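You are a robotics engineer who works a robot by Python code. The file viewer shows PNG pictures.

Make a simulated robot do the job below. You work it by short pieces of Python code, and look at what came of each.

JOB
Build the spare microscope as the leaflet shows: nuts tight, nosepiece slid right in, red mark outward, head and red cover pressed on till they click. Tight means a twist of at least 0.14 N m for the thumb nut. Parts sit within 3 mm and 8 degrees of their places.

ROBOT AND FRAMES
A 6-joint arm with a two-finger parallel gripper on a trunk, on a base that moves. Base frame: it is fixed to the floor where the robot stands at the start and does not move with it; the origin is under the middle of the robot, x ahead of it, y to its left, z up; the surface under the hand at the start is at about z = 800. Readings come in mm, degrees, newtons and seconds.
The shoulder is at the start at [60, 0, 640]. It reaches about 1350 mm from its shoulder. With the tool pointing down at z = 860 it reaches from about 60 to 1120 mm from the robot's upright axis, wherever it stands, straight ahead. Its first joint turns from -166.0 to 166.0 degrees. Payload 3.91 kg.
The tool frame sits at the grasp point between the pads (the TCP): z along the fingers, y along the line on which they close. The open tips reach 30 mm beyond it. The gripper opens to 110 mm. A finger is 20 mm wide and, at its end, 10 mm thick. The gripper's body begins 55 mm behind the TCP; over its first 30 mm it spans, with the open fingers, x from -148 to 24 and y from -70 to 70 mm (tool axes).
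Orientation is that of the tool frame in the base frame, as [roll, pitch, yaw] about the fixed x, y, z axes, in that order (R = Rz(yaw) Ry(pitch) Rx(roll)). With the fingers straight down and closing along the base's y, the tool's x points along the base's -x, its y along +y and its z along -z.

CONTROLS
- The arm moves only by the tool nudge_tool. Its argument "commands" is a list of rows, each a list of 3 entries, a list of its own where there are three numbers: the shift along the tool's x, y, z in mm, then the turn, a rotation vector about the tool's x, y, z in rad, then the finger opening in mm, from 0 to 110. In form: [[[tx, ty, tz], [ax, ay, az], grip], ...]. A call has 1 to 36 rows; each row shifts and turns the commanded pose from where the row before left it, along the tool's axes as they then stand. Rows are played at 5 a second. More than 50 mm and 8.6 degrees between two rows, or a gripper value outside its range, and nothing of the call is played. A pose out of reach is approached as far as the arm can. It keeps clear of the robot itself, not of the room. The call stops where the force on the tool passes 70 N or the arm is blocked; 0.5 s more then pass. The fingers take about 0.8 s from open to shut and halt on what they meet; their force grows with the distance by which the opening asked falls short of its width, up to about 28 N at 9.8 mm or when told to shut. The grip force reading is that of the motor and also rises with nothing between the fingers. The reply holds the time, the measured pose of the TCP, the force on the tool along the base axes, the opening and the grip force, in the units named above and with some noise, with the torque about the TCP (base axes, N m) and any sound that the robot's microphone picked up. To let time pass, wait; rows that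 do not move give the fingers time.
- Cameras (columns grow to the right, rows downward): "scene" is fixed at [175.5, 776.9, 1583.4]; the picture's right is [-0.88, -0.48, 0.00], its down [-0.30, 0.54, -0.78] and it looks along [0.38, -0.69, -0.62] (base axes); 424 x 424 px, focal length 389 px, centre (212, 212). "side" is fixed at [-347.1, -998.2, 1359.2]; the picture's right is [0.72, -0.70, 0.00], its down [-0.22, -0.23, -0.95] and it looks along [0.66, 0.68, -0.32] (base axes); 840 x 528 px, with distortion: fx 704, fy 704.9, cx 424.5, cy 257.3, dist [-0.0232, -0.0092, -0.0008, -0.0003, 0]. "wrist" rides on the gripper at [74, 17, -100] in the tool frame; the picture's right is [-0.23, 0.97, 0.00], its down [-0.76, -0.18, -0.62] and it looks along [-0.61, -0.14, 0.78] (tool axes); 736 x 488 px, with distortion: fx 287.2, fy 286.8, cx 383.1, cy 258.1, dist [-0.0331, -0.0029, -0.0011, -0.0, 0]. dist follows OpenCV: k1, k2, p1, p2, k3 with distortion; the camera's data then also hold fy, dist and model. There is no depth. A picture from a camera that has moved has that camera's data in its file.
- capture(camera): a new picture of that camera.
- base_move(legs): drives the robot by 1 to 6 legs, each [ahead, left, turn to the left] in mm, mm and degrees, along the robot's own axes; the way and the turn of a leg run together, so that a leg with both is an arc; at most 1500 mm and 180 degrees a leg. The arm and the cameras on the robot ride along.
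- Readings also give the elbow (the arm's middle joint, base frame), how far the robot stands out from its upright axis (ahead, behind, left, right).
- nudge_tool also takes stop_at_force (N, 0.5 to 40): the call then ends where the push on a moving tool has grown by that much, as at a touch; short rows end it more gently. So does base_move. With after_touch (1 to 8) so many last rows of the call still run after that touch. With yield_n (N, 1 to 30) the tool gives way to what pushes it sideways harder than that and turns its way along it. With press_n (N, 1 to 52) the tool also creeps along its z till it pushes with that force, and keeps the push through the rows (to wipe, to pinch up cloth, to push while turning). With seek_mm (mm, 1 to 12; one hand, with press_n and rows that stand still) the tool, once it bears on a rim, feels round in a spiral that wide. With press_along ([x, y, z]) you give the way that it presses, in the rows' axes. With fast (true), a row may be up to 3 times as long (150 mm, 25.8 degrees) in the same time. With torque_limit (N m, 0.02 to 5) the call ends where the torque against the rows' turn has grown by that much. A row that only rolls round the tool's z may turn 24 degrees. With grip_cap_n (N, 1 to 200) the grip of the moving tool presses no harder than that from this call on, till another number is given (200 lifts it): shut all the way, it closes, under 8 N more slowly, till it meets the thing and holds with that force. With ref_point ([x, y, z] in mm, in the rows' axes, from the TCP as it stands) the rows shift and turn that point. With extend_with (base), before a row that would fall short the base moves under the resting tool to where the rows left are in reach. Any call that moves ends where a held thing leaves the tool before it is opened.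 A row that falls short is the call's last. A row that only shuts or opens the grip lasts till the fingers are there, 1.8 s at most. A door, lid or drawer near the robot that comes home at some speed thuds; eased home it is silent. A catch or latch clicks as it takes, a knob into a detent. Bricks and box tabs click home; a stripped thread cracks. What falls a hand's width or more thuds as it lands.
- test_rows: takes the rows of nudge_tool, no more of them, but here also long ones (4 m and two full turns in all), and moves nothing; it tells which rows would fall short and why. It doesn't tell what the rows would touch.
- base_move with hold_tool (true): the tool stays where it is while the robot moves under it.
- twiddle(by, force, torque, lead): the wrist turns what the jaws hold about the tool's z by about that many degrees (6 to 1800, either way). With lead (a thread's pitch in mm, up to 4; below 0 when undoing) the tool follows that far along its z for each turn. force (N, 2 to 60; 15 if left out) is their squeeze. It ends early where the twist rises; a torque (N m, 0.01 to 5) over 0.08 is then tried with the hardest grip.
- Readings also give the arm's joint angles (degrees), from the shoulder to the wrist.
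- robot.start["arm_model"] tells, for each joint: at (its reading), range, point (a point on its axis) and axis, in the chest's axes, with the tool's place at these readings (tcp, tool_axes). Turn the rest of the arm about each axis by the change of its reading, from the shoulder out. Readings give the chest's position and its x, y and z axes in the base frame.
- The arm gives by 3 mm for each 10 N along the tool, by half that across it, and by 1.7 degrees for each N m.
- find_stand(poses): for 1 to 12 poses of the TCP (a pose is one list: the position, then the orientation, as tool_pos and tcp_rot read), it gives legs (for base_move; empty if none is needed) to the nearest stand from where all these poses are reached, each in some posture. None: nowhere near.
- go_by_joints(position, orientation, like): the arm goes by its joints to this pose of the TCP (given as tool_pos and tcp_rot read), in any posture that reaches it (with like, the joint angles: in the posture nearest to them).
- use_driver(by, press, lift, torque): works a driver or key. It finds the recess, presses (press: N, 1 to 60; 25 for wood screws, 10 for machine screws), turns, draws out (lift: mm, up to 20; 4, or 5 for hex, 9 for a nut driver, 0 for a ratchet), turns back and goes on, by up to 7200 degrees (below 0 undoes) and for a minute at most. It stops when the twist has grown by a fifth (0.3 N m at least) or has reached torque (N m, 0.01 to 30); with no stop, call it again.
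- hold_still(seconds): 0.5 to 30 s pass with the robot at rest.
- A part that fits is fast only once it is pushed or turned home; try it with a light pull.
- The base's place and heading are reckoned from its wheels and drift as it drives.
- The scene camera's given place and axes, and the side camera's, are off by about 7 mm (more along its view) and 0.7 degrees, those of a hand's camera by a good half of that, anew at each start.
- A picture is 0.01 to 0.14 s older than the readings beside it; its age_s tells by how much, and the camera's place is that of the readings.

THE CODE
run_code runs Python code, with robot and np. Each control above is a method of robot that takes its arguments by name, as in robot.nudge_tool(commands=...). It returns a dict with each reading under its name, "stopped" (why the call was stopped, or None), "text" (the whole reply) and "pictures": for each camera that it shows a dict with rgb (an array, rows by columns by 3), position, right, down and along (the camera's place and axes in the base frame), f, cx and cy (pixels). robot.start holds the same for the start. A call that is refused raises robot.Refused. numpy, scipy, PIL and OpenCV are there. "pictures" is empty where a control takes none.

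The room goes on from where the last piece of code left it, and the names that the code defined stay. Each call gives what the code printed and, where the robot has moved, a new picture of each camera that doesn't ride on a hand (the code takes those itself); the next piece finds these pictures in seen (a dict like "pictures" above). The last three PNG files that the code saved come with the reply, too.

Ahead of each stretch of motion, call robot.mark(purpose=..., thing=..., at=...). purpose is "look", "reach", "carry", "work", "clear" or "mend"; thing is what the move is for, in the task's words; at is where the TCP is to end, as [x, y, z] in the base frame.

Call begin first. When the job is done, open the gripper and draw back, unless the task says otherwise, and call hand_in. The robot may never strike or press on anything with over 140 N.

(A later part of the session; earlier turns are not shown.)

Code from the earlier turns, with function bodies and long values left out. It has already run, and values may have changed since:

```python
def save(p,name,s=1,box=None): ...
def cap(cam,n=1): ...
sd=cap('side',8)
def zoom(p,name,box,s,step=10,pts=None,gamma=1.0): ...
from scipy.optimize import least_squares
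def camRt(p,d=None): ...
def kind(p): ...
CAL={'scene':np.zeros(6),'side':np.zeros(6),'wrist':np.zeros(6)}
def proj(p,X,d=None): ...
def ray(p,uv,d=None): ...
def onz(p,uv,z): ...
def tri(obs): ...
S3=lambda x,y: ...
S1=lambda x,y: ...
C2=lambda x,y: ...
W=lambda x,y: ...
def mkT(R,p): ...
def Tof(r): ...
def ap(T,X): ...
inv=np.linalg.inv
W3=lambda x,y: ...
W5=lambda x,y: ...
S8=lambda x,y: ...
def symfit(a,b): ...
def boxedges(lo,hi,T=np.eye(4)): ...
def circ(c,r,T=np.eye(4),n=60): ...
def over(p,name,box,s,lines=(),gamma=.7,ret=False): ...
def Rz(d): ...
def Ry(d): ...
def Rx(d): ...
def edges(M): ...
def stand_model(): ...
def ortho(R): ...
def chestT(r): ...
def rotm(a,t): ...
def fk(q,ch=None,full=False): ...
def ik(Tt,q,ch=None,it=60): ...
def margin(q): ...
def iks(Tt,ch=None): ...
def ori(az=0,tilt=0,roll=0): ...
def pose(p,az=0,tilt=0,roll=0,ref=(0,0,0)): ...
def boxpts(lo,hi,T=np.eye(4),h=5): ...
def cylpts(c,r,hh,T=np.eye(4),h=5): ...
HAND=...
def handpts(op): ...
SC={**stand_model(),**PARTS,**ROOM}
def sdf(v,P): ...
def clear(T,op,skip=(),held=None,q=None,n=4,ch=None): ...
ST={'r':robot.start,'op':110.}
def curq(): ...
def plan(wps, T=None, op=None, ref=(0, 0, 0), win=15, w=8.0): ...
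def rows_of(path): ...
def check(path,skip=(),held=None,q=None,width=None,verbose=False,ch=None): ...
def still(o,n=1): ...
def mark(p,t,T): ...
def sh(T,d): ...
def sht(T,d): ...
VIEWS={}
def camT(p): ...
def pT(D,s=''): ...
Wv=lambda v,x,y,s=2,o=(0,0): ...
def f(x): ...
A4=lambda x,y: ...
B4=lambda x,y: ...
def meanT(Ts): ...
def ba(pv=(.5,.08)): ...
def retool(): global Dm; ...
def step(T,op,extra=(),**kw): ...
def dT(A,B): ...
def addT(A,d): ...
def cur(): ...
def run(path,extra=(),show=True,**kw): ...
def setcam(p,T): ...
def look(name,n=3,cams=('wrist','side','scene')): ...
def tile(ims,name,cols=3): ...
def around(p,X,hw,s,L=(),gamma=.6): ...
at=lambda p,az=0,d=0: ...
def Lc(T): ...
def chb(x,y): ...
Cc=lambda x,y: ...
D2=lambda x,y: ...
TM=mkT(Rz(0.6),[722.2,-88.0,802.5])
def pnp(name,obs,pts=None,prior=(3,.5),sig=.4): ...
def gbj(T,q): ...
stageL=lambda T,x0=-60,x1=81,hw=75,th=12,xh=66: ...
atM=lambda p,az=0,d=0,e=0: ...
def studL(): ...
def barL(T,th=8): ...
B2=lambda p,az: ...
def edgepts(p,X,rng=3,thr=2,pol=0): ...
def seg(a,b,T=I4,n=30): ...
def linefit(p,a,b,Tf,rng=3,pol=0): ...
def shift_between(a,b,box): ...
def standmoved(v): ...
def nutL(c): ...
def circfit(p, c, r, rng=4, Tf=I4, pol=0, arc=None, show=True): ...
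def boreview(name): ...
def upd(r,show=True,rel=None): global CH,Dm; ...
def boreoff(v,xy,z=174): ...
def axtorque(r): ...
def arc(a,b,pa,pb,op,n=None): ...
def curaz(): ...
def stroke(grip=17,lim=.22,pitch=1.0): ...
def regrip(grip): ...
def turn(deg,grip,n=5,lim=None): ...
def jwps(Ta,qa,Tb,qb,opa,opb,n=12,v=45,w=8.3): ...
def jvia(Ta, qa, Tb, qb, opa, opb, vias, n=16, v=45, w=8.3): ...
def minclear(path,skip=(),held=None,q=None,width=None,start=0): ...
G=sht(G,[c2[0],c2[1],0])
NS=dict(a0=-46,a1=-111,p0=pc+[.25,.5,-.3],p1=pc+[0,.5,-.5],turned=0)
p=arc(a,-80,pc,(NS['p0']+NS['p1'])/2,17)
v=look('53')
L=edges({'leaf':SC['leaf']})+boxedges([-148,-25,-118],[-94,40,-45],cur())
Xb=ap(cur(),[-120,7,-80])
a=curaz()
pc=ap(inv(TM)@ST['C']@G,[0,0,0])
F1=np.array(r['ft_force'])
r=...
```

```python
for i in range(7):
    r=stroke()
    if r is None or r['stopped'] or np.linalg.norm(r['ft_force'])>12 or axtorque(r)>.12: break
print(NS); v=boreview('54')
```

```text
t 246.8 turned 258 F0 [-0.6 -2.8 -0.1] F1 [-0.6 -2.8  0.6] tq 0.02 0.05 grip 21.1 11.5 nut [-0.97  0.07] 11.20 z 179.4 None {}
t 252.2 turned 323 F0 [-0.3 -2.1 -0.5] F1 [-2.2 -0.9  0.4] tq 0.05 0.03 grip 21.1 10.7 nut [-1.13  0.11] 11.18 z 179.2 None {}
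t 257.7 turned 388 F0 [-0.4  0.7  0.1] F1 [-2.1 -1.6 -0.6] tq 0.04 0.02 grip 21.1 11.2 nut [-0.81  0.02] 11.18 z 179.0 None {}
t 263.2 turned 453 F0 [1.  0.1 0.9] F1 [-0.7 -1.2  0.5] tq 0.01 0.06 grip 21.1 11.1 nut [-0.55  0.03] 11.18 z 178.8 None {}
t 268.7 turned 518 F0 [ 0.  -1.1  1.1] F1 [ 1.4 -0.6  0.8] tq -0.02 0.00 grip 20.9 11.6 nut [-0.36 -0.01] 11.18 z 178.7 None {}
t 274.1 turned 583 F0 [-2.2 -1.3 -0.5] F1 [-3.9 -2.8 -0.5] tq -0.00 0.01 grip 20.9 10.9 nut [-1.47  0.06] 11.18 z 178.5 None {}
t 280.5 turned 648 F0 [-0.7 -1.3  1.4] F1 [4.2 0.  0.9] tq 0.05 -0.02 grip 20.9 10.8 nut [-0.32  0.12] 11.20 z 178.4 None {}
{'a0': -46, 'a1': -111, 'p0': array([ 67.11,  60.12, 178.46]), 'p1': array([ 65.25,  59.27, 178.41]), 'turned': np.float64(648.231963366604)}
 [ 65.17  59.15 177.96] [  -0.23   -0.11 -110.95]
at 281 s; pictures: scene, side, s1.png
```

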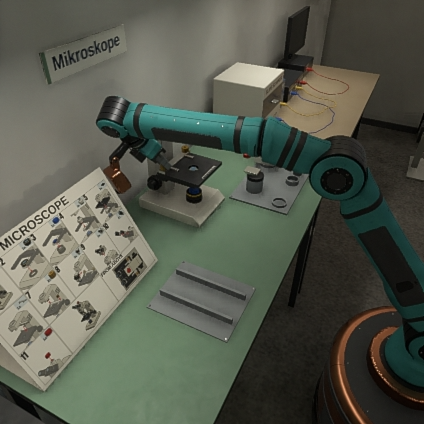

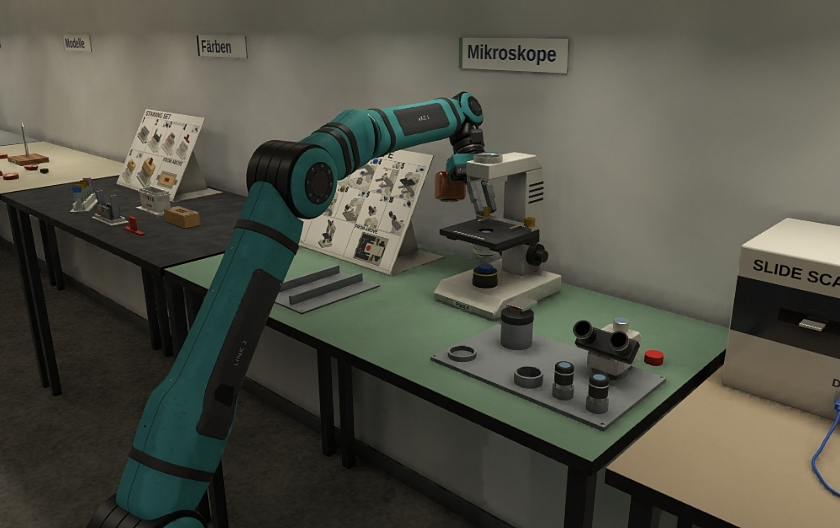

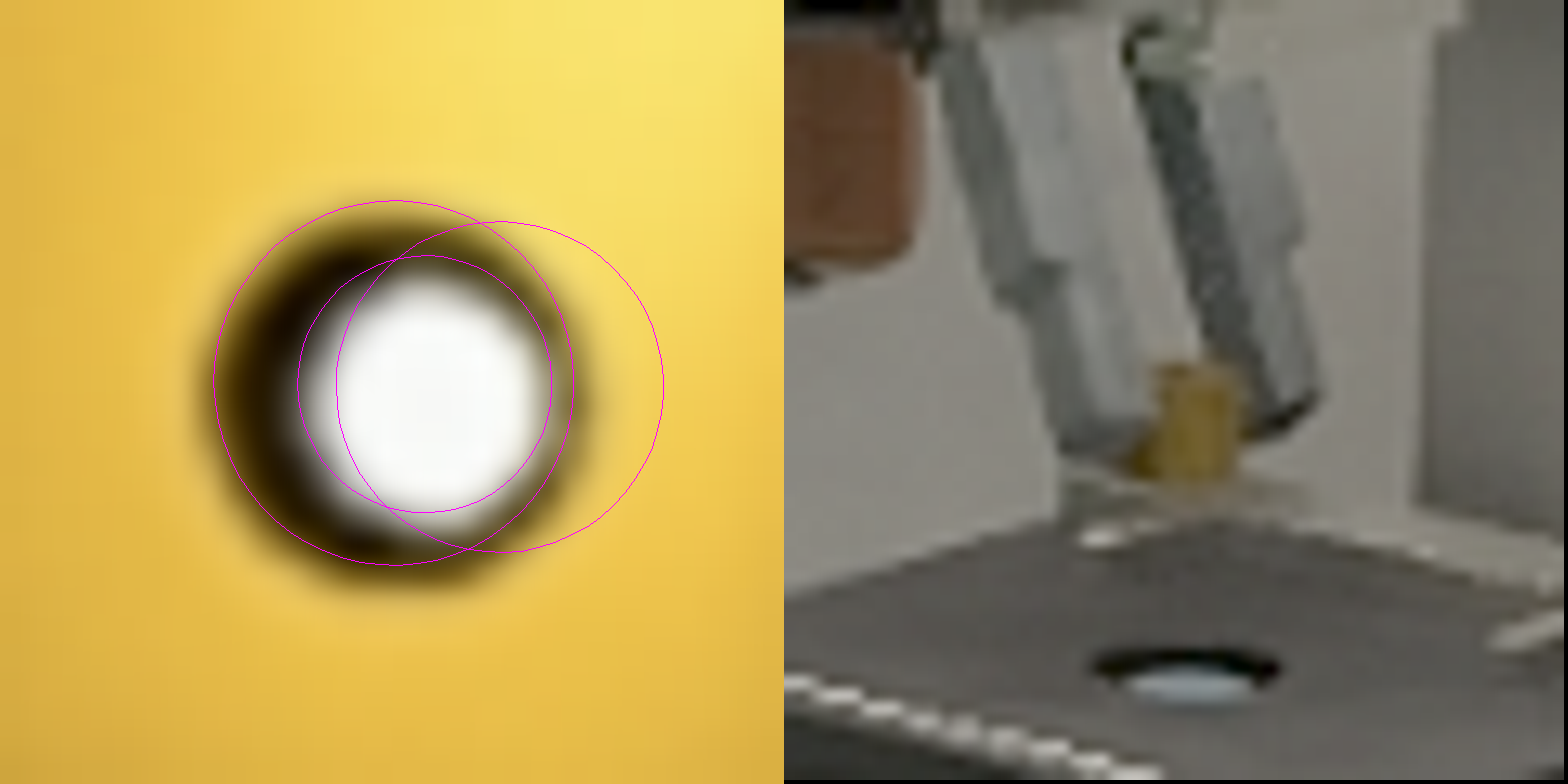

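```python
for i in range(6):
    r=stroke()
    if r is None or r['stopped'] or np.linalg.norm(r['ft_force'])>12 or axtorque(r)>.11: break
print(NS)
```

```text
t 286.5 turned 713 F0 [ 2.9 -0.3  0.8] F1 [ 2.   2.5 -0.2] tq -0.01 0.02 grip 20.9 10.9 nut [-0.    0.08] 11.19 z 178.2 None {}
t 291.9 turned 778 F0 [-1.5  0.   0.9] F1 [-0.3 -2.2 -0.1] tq -0.02 -0.00 grip 20.9 11.6 nut [-0.86  0.12] 11.19 z 178.0 None {}
t 297.4 turned 843 F0 [1.1 0.3 1.3] F1 [-0.3  0.9  1.3] tq 0.05 0.05 grip 20.9 11.6 nut [-0.34  0.06] 11.18 z 178.0 None {}
t 303.4 turned 908 F0 [2.3 2.3 0.7] F1 [ 1.3  2.6 -0.1] tq -0.03 0.04 grip 20.9 11.4 nut [-0.21  0.09] 11.14 z 177.8 None {}
t 308.8 turned 973 F0 [-0.5 -1.   1.2] F1 [-3.5 -1.6  3.1] tq -0.02 0.02 grip 20.8 11.5 nut [-1.19 -0.02] 11.14 z 177.9 None {}
t 314.9 turned 1038 F0 [ 1.4 -0.7  0.1] F1 [-0.2 -1.6  1.2] tq 0.02 0.03 grip 21.1 11.1 nut [-0.95  0.07] 11.15 z 177.8 None {}
{'a0': -46, 'a1': -111, 'p0': array([ 67.62,  60.18, 177.83]), 'p1': array([ 65.16,  59.32, 177.8 ]), 'turned': np.float64(1038.2393482453565)}
at 315 s; pictures: scene, side
```

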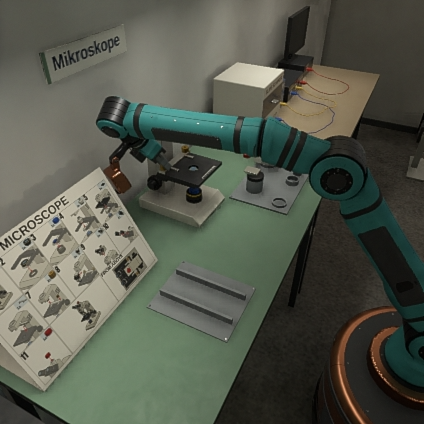

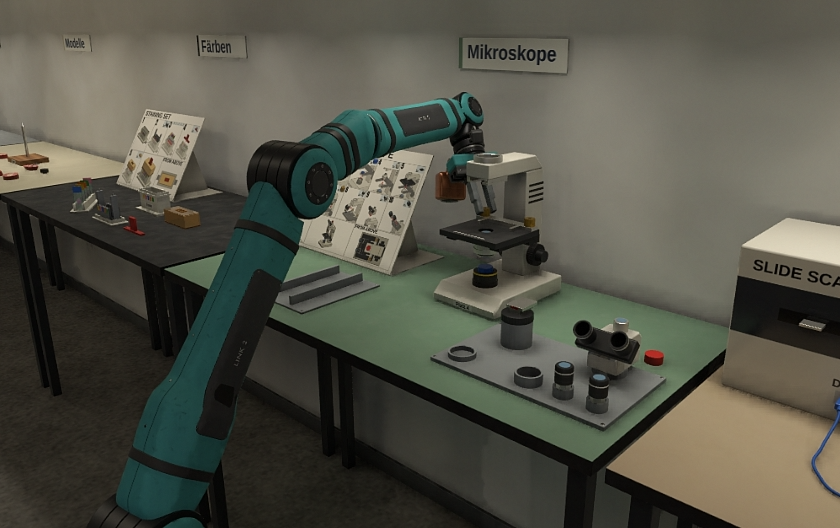

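```python
r=stroke(14,lim=.2)
```

```text
t 320.8 turned 1103 F0 [-1.7 -0.6  0. ] F1 [-3.6 -1.9  0.1] tq -0.00 -0.00 grip 20.5 17.0 nut [-1.37  0.1 ] 11.22 z 177.6 None {}
at 321 s; pictures: scene, side
```

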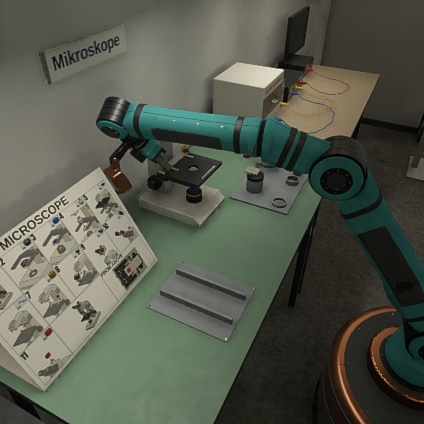

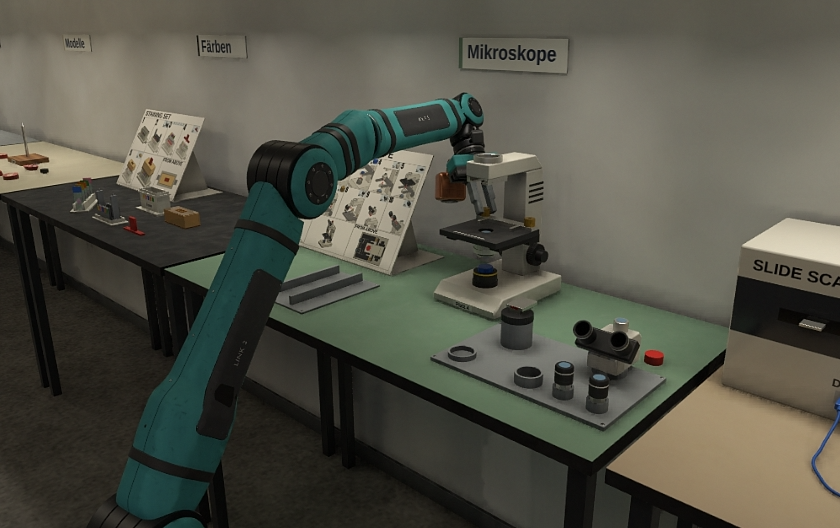

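```python
r=regrip(13); r=turn(65,13,n=12,lim=.2)
```

```text
t 324.1 pos [782.8 -20.3 997.6] meas-cmd [ 1.89 -0.16 -0.57 -0.22 -0.   -0.37] F [-1.7, -0.8, 0.3] M [-0.02, -0.02, -0.01] op 20.5 22.2 stop: None {'mean force': [-0.29, -0.5, 0.89]}
tq 0.00854249346265472
t 327.2 pos [790.3 -19.3 997.3] meas-cmd [ 0.54 -1.32 -0.99  0.13  0.4   0.12] F [-1.0, -1.5, 0.6] M [0.02, -0.03, 0.15] op 20.4 22.0 stop: None {}
az -111.0 turned 1168 axis torque 0.155
at 327 s; pictures: scene, side
```

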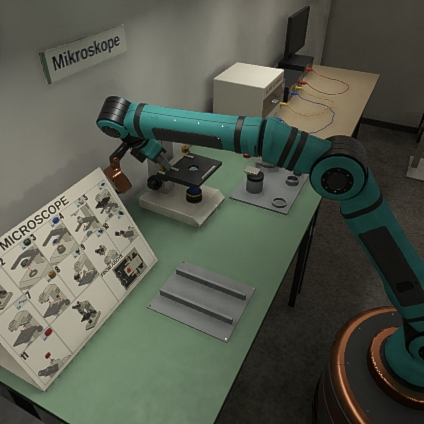

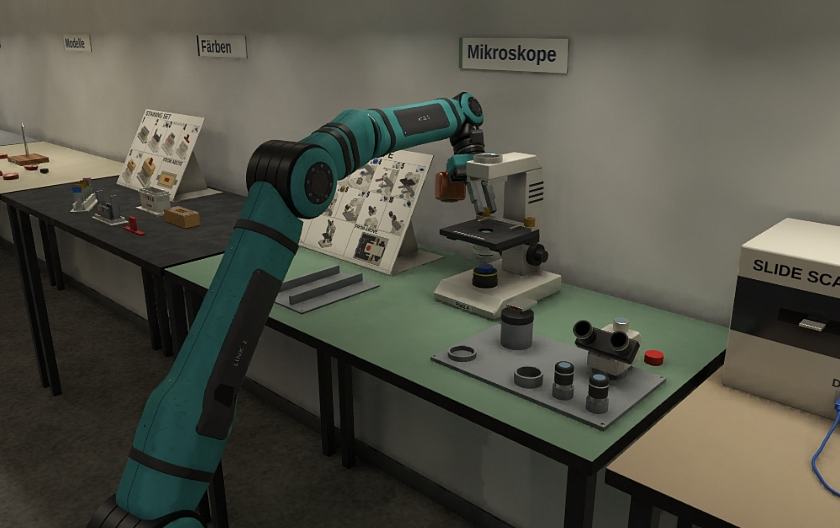

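```python
r=regrip(13); r=turn(18,13,n=5,lim=.3)
```

```text
t 330.6 pos [782.  -20.4 997.9] meas-cmd [ 0.75 -0.2  -0.22 -0.04  0.18 -0.3 ] F [-1.6, -0.5, -0.7] M [-0.05, 0.04, 0.04] op 20.5 22.7 stop: None {'mean force': [-0.53, 0.2, 0.11]}
tq 0.055377127649020176
t 332.1 pos [783.  -19.4 996.8] meas-cmd [-0.23 -1.26 -1.66  0.03  0.15  0.25] F [3.0, 0.9, -0.4] M [0.03, 0.02, 0.25] op 20.4 22.3 stop: None {}
az -64.0 turned 1186 axis torque 0.218
at 332 s; pictures: scene, side
```

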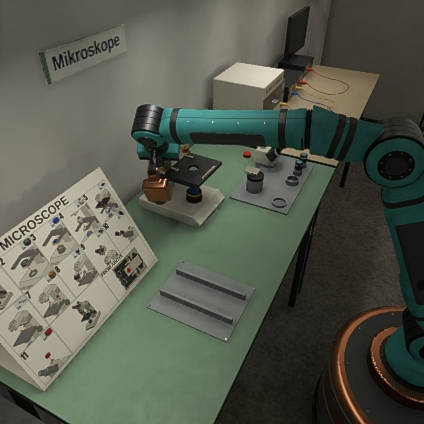

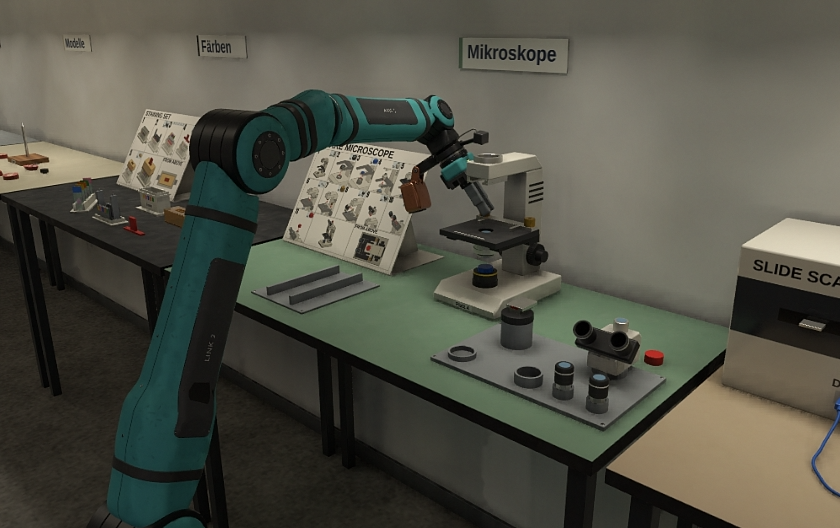

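```python
SC['nutL']=('c',np.array([66,60,162.]),11.2,15,TM)
Xs=ap(TM,[-31,0,264]); Xn=np.array([595,-276.5,870.])
def vis(X):
    out=[]
    for k,v_ in VIEWS.items():
        w=v_['wrist']; R,t=camRt(w,CAL[kind(w)]); c_=(X-t)@R
        uv=proj(w,X)
        if c_[2]>0 and 10<uv[0]<726 and 10<uv[1]<478 and np.hypot(c_[0],c_[1])/c_[2]<1.8: out.append((k,int(np.linalg.norm(c_)),uv.round(0),t.round(0)))
    return out
for o in vis(Xs): print(o)
print()
for o in vis(Xn): print(o)
```

```text
('0', 274, array([533., 301.]), array([ 489., -172., 1231.]))
('1', 390, array([515., 336.]), array([ 346., -254.,  990.]))
('2', 464, array([482., 290.]), array([ 317., -265.,  857.]))
('3', 463, array([491., 334.]), array([ 353., -257.,  798.]))
('4', 463, array([491., 334.]), array([ 353., -259.,  801.]))
('5', 264, array([429., 429.]), array([521., -69., 865.]))
('7', 444, array([603., 373.]), array([ 365., -296.,  846.]))
('8', 450, array([611., 397.]), array([ 375., -295.,  821.]))
('14', 515, array([618., 263.]), array([ 337., -368.,  818.]))
('15', 512, array([628., 289.]), array([ 364., -368.,  789.]))
('16', 205, array([418., 387.]), array([563., -70., 908.]))
('17', 209, array([426., 454.]), array([593., -68., 883.]))
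('18', 234, array([415., 336.]), array([519., -69., 909.]))
('19', 335, array([512., 252.]), array([ 409., -179.,  908.]))
('20', 331, array([256., 204.]), array([379.,  -1., 994.]))
('26', 182, array([252., 239.]), array([ 556., -165.,  970.]))
('27', 205, array([198., 247.]), array([ 555., -165.,  933.]))

('0', 390, array([322., 158.]), array([ 489., -172., 1231.]))
('1', 277, array([326., 167.]), array([ 346., -254.,  990.]))
('2', 278, array([323., 194.]), array([ 317., -265.,  857.]))
('3', 253, array([330., 263.]), array([ 353., -257.,  798.]))
('4', 252, array([330., 263.]), array([ 353., -259.,  801.]))
('7', 231, array([427., 248.]), array([ 365., -296.,  846.]))
('8', 225, array([434., 281.]), array([ 375., -295.,  821.]))
('14', 278, array([504., 158.]), array([ 337., -368.,  818.]))
('15', 261, array([517., 197.]), array([ 364., -368.,  789.]))
('19', 212, array([222.,  83.]), array([ 409., -179.,  908.]))
('31', 359, array([240., 382.]), array([ 808., -153., 1132.]))
('32', 358, array([238., 387.]), array([ 807., -149., 1129.]))
('33', 355, array([234., 390.]), array([ 807., -149., 1125.]))
('34', 343, array([227., 398.]), array([ 805., -149., 1110.]))
('35', 344, array([261., 347.]), array([ 780., -185., 1145.]))
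('38', 360, array([203., 318.]), array([ 808., -160., 1137.]))
('39', 363, array([202., 335.]), array([ 807., -143., 1134.]))
('40', 363, array([200., 334.]), array([ 808., -145., 1133.]))
('41', 354, array([193., 338.]), array([ 807., -145., 1122.]))
('43', 344, array([385., 478.]), array([ 799., -161., 1122.]))
at 332 s; pictures: none, as the robot has not moved
```

```python
tile([around(VIEWS[k]['wrist'],Xs,hw,260/hw,(),.7) for k,hw in [('16',70),('18',60),('19',44),('20',44),('26',80),('27',80)]],'s1.png',3)
tile([around(VIEWS[k]['wrist'],Xn,hw,260/hw,(),.5) for k,hw in [('0',40),('1',56),('2',56),('7',66),('19',84),('34',56)]],'s2.png',3)
tile([around(sd,Xn,40,10,(),.6),around(sd,Xs,40,10,(),.8)],'s3.png',2)
```

```text
at 332 s; pictures: s1.png, s2.png, s3.png
```

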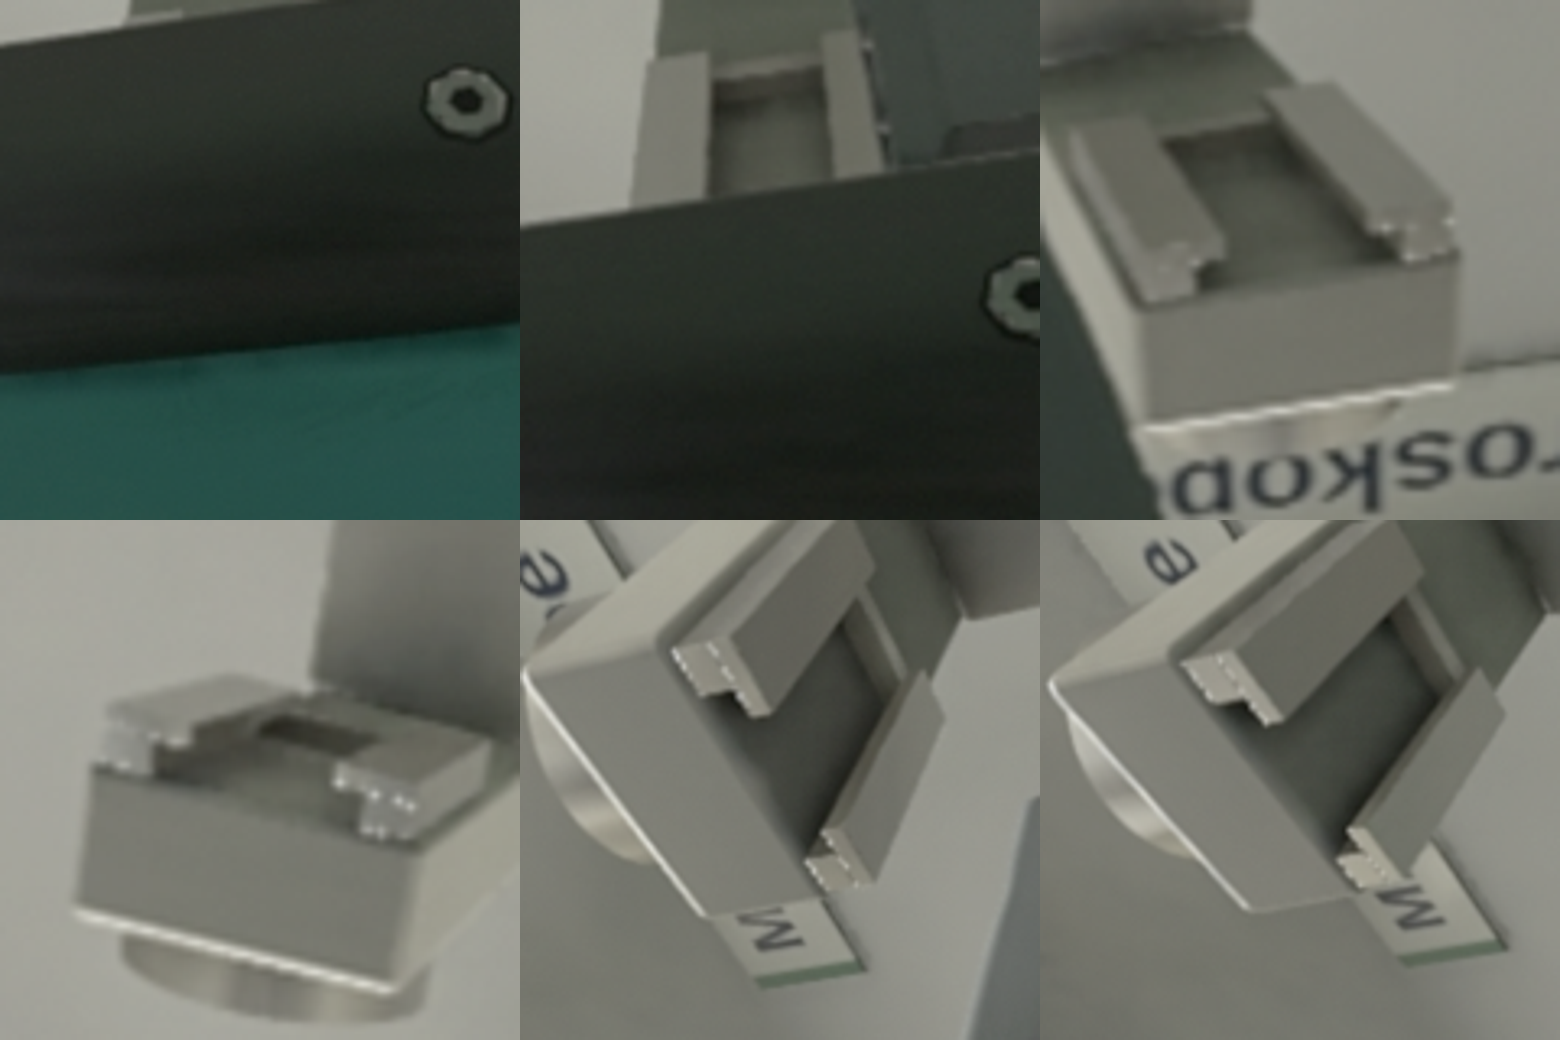

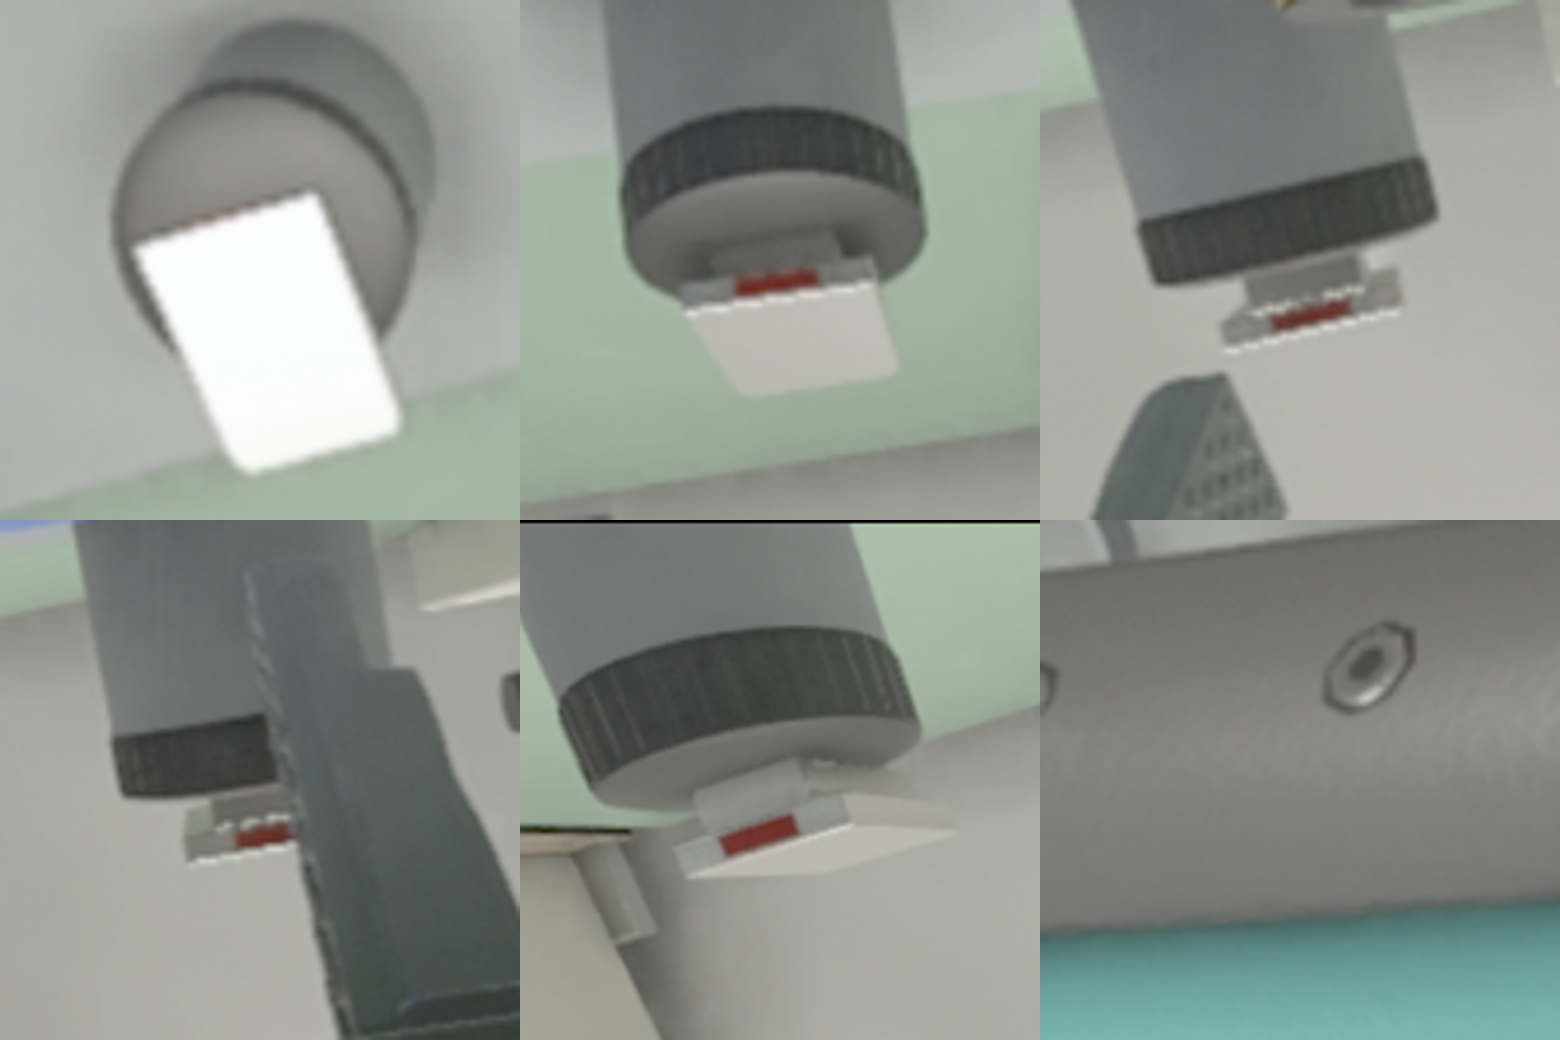

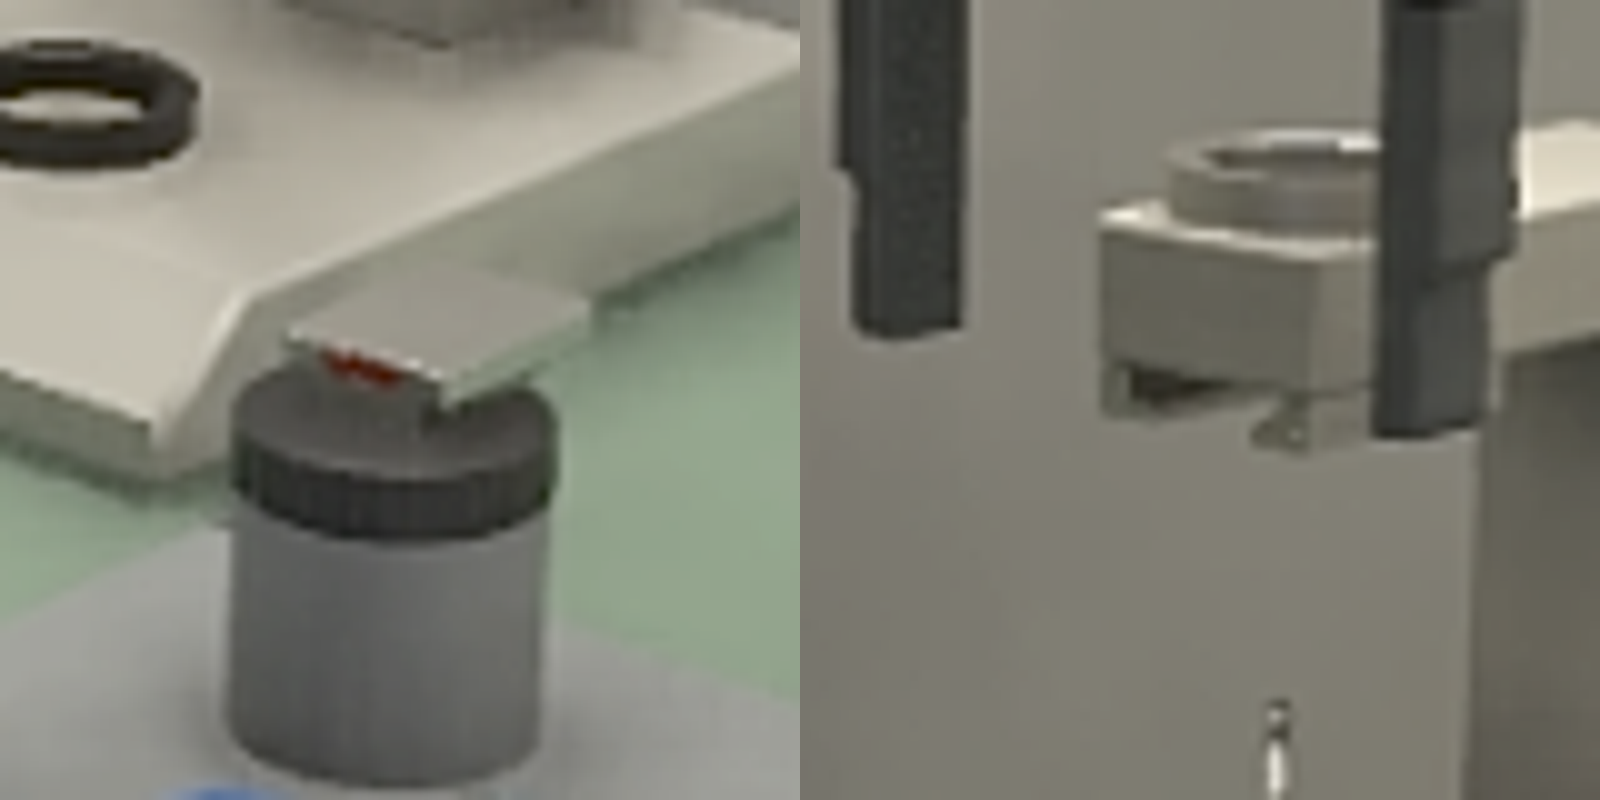

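```python
Xc=ap(TM,[-15,0,264])
for i,k in enumerate(('26','27')):
    around(VIEWS[k]['wrist'],Xc,70,10,(),.8).save('s%d.png'%(i+1)); print(proj(VIEWS[k]['wrist'],Xc).round()-70)
around(VIEWS['19']['wrist'],Xn,70,10,(),.6).save('s3.png'); print(proj(VIEWS['19']['wrist'],Xn).round()-70)
```

```text
[191. 154.]
[140. 162.]
[152.  13.]
at 332 s; pictures: s1.png, s2.png, s3.png
```

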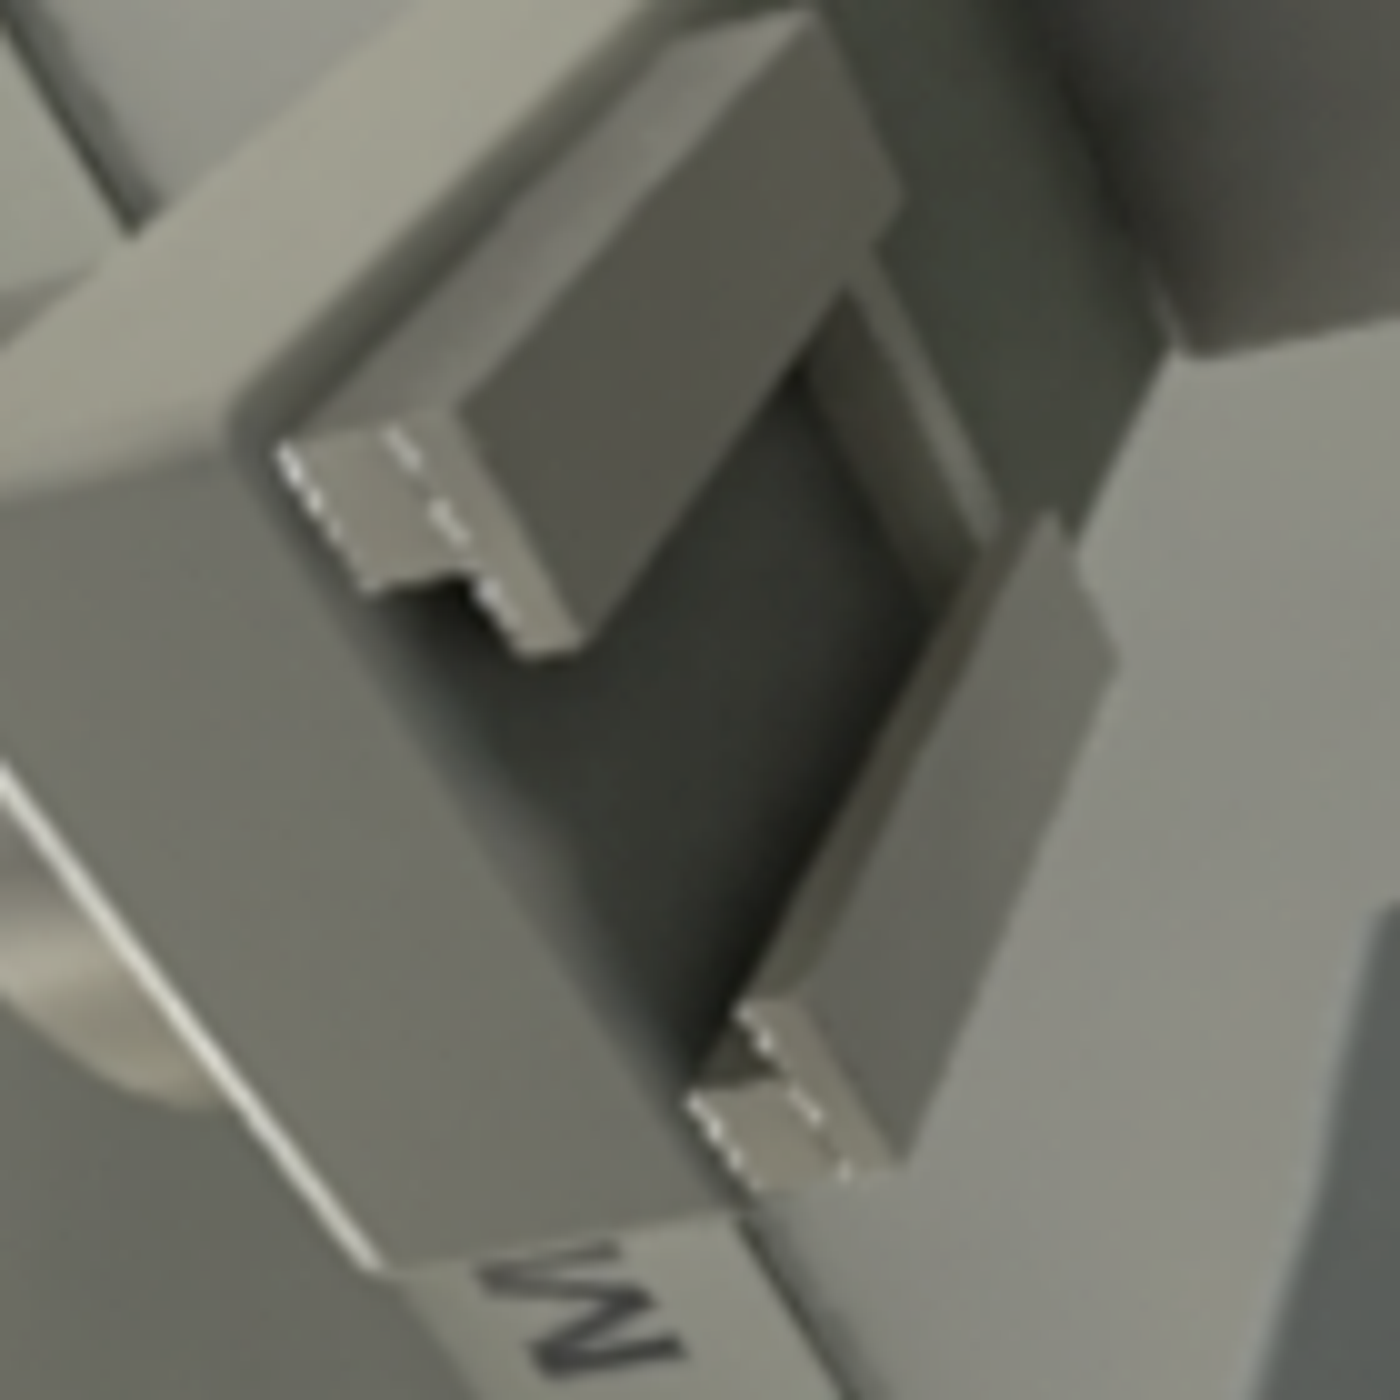

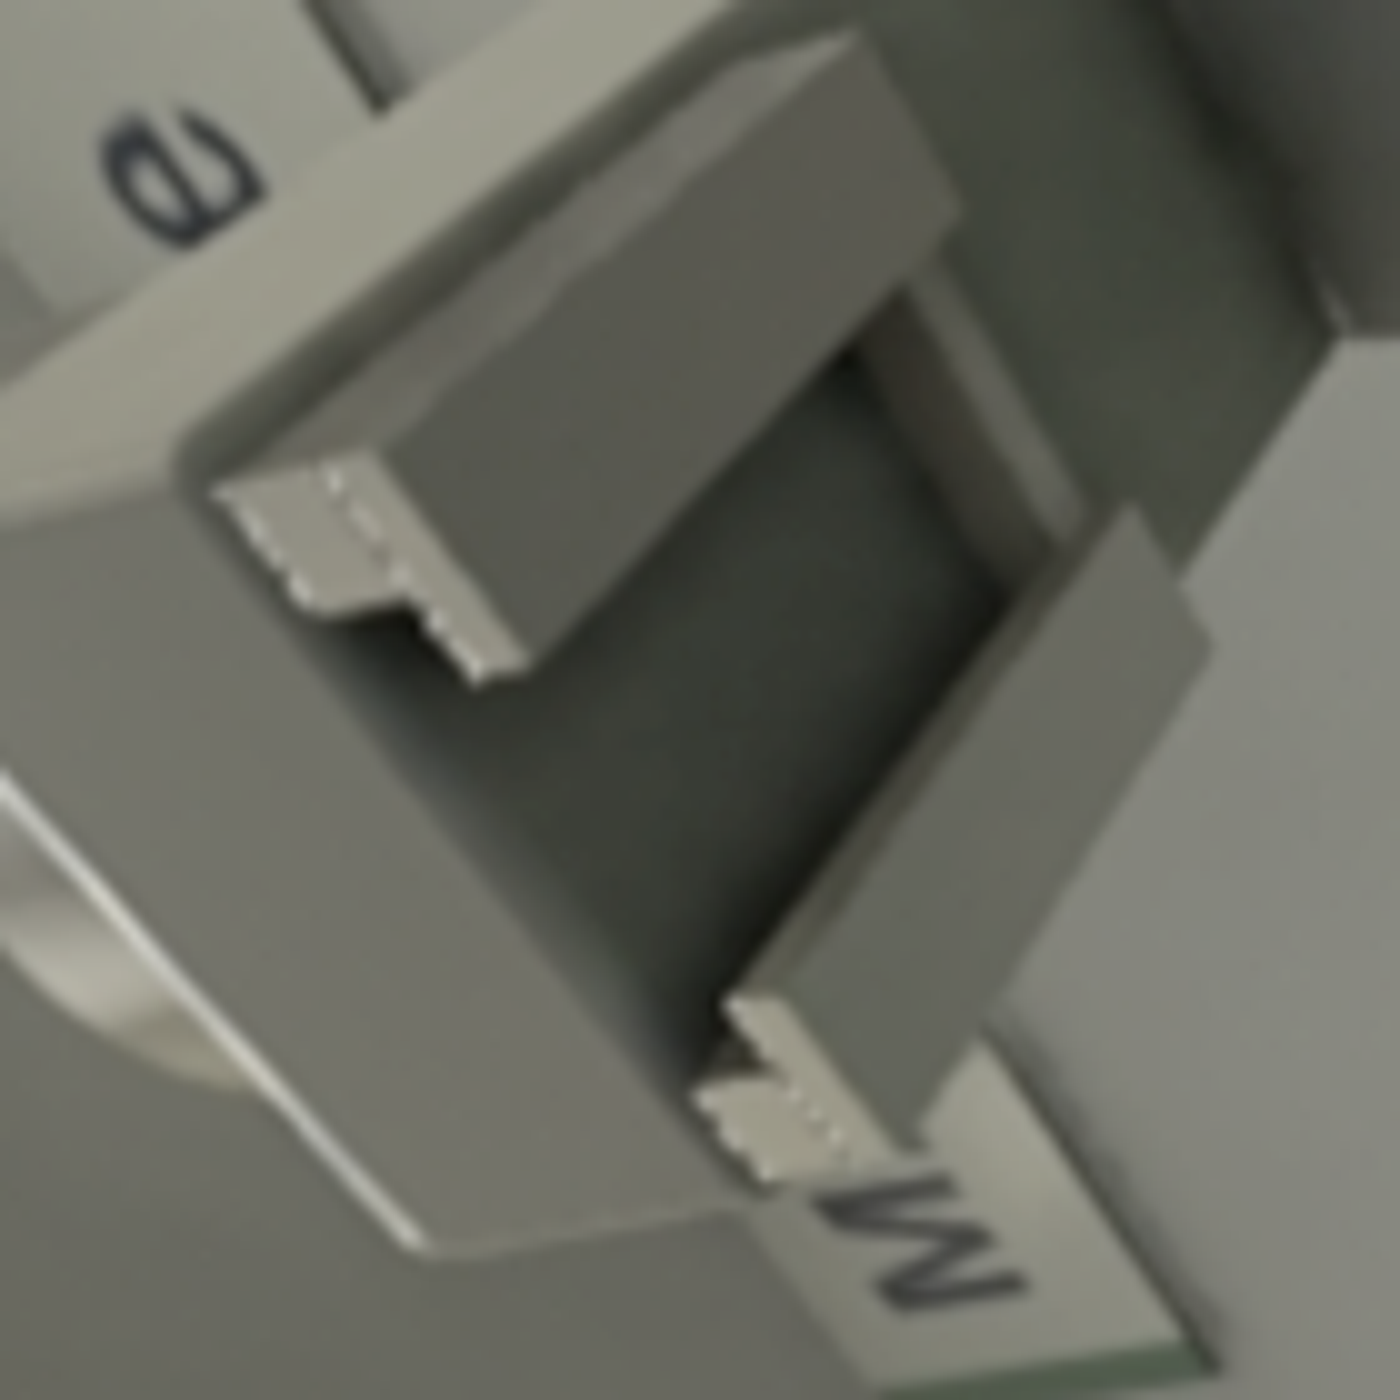

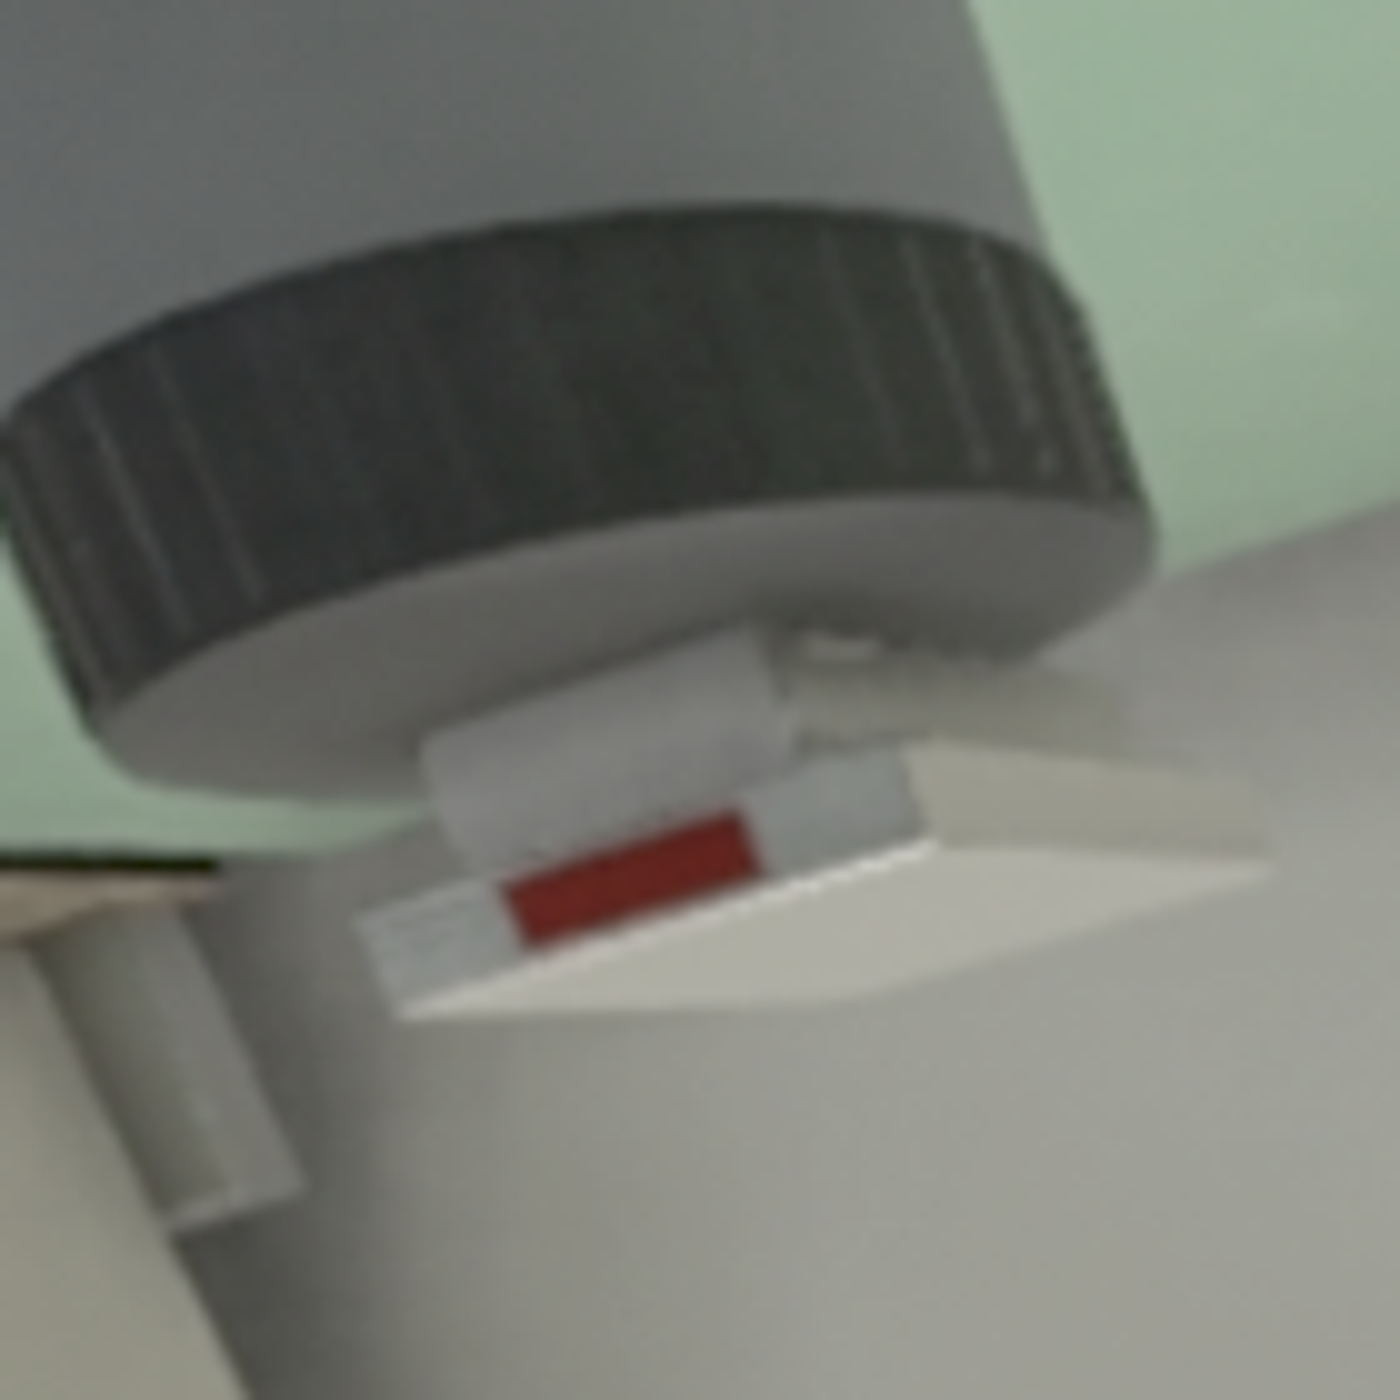

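```python
o26=np.array([191,154]);o27=np.array([140,162]);o19=np.array([152,13])
names=['xf','xb','yo','yi','yl','zt','zl','zb']
pts26={'f-ot':(275,445),'f-it':(365,598),'f-il':(466,575),'f-ll':(522,662),'f-lb':(585,648),'f-ob':(450,402),'b-ob':(812,3),'b-lb':(910,195),'f+ll':(733,1005),'f+lb':(793,993),'f+ob':(903,1165),'f+it':(685,1095),'f+ot':(755,1192),'f+il':(782,1078),'b+lb':(1052,508),'b+ob':(1122,658)}
pts27={'f-ot':(210,490),'f-it':(318,620),'f-il':(410,598),'f-ll':(477,688),'f-lb':(533,668),'f-ob':(370,448),'b-ob':(862,27),'b-lb':(965,208),'f+ll':(722,1000),'f+lb':(778,992),'f+ob':(905,1158),'f+it':(688,1088),'f+ot':(770,1182),'f+il':(778,1072),'b+lb':(1132,500),'b+ob':(1215,645)}
def slotpt(k,P): return np.array([P['x'+k[0]],(1 if k[1]=='+' else -1)*P['y'+k[2]],P['z'+k[3]]])
def f(x):
    P=dict(zip(names,x)); e=[]
    for j,(vn,pp,o) in enumerate((('26',pts26,o26),('27',pts27,o27))):
        Tm=TM@mkT(Rz(x[14]),x[8+3*j:11+3*j])
        for k,uv in pp.items(): e+=list((proj(VIEWS[vn]['wrist'],ap(Tm,slotpt(k,P)))-o-np.array(uv)/10)/.3)
    return np.r_[e,x[8:14]/1.,x[14]/.5]
s=least_squares(f,[-31,30,28,19,13,268,260,256,0,0,0,0,0,0,0]); SL=dict(zip(names,s.x)); print({k:round(v_,2) for k,v_ in SL.items()},s.x[8:],np.std(s.fun)*.3)
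for uv in [(848,285),(980,545),(875,250),(1000,510)]: print(ap(inv(TM),onz(VIEWS['26']['wrist'],o26+np.array(uv)/10,802.5+SL['zl']+s.x[10]))-s.x[8:11])
def slotedges(Tm,P=None):
    P=P or SL; L=[]
    for sg in '+-':
        L.append(ap(Tm,[slotpt('f'+sg+k,P) for k in('ot','it','il','ll','lb','ob','ot')]))
        L.append(ap(Tm,[slotpt(k[0]+sg+k[1:],P) for k in('flb','blb','bob','fob')]))
    return L
tile([around(VIEWS[k]['wrist'],Xs,hw,260/hw,slotedges(TM),.7) for k,hw in [('1',30),('18',60),('19',44),('20',44),('26',80)]]+[around(sd,Xs,26,10,slotedges(TM),.8)],'s1.png',3)
ims=[]
for k,hw in [('0',30),('1',40),('2',40)]:
    ims.append(around(VIEWS[k]['wrist'],Xn+[5,0,3],hw,400/hw,(),.6)); print(k,proj(VIEWS[k]['wrist'],Xn+[5,0,3]).round()-hw,400/hw)
ims.append(around(sd,Xn,25,16,(),.6)); print(proj(sd,Xn).round()-25)
tile(ims,'s2.png',2)
```

```text
{'xf': np.float64(-31.2), 'xb': np.float64(31.02), 'yo': np.float64(27.1), 'yi': np.float64(18.23), 'yl': np.float64(12.46), 'zt': np.float64(268.77), 'zl': np.float64(262.4), 'zb': np.float64(258.3)} [ 0.05 -0.48 -0.04 -0.05  0.46  0.04  0.15] 0.28932259967517165
[ 25.04  -9.33 262.4 ]
[ 25.82  12.63 262.4 ]
[ 31.47  -9.18 262.4 ]
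[ 31.59  12.76 262.4 ]
0 [293. 132.] 13.333333333333334
1 [287. 132.] 10.0
2 [284. 157.] 10.0
[493. 286.]
at 332 s; pictures: s1.png, s2.png
```

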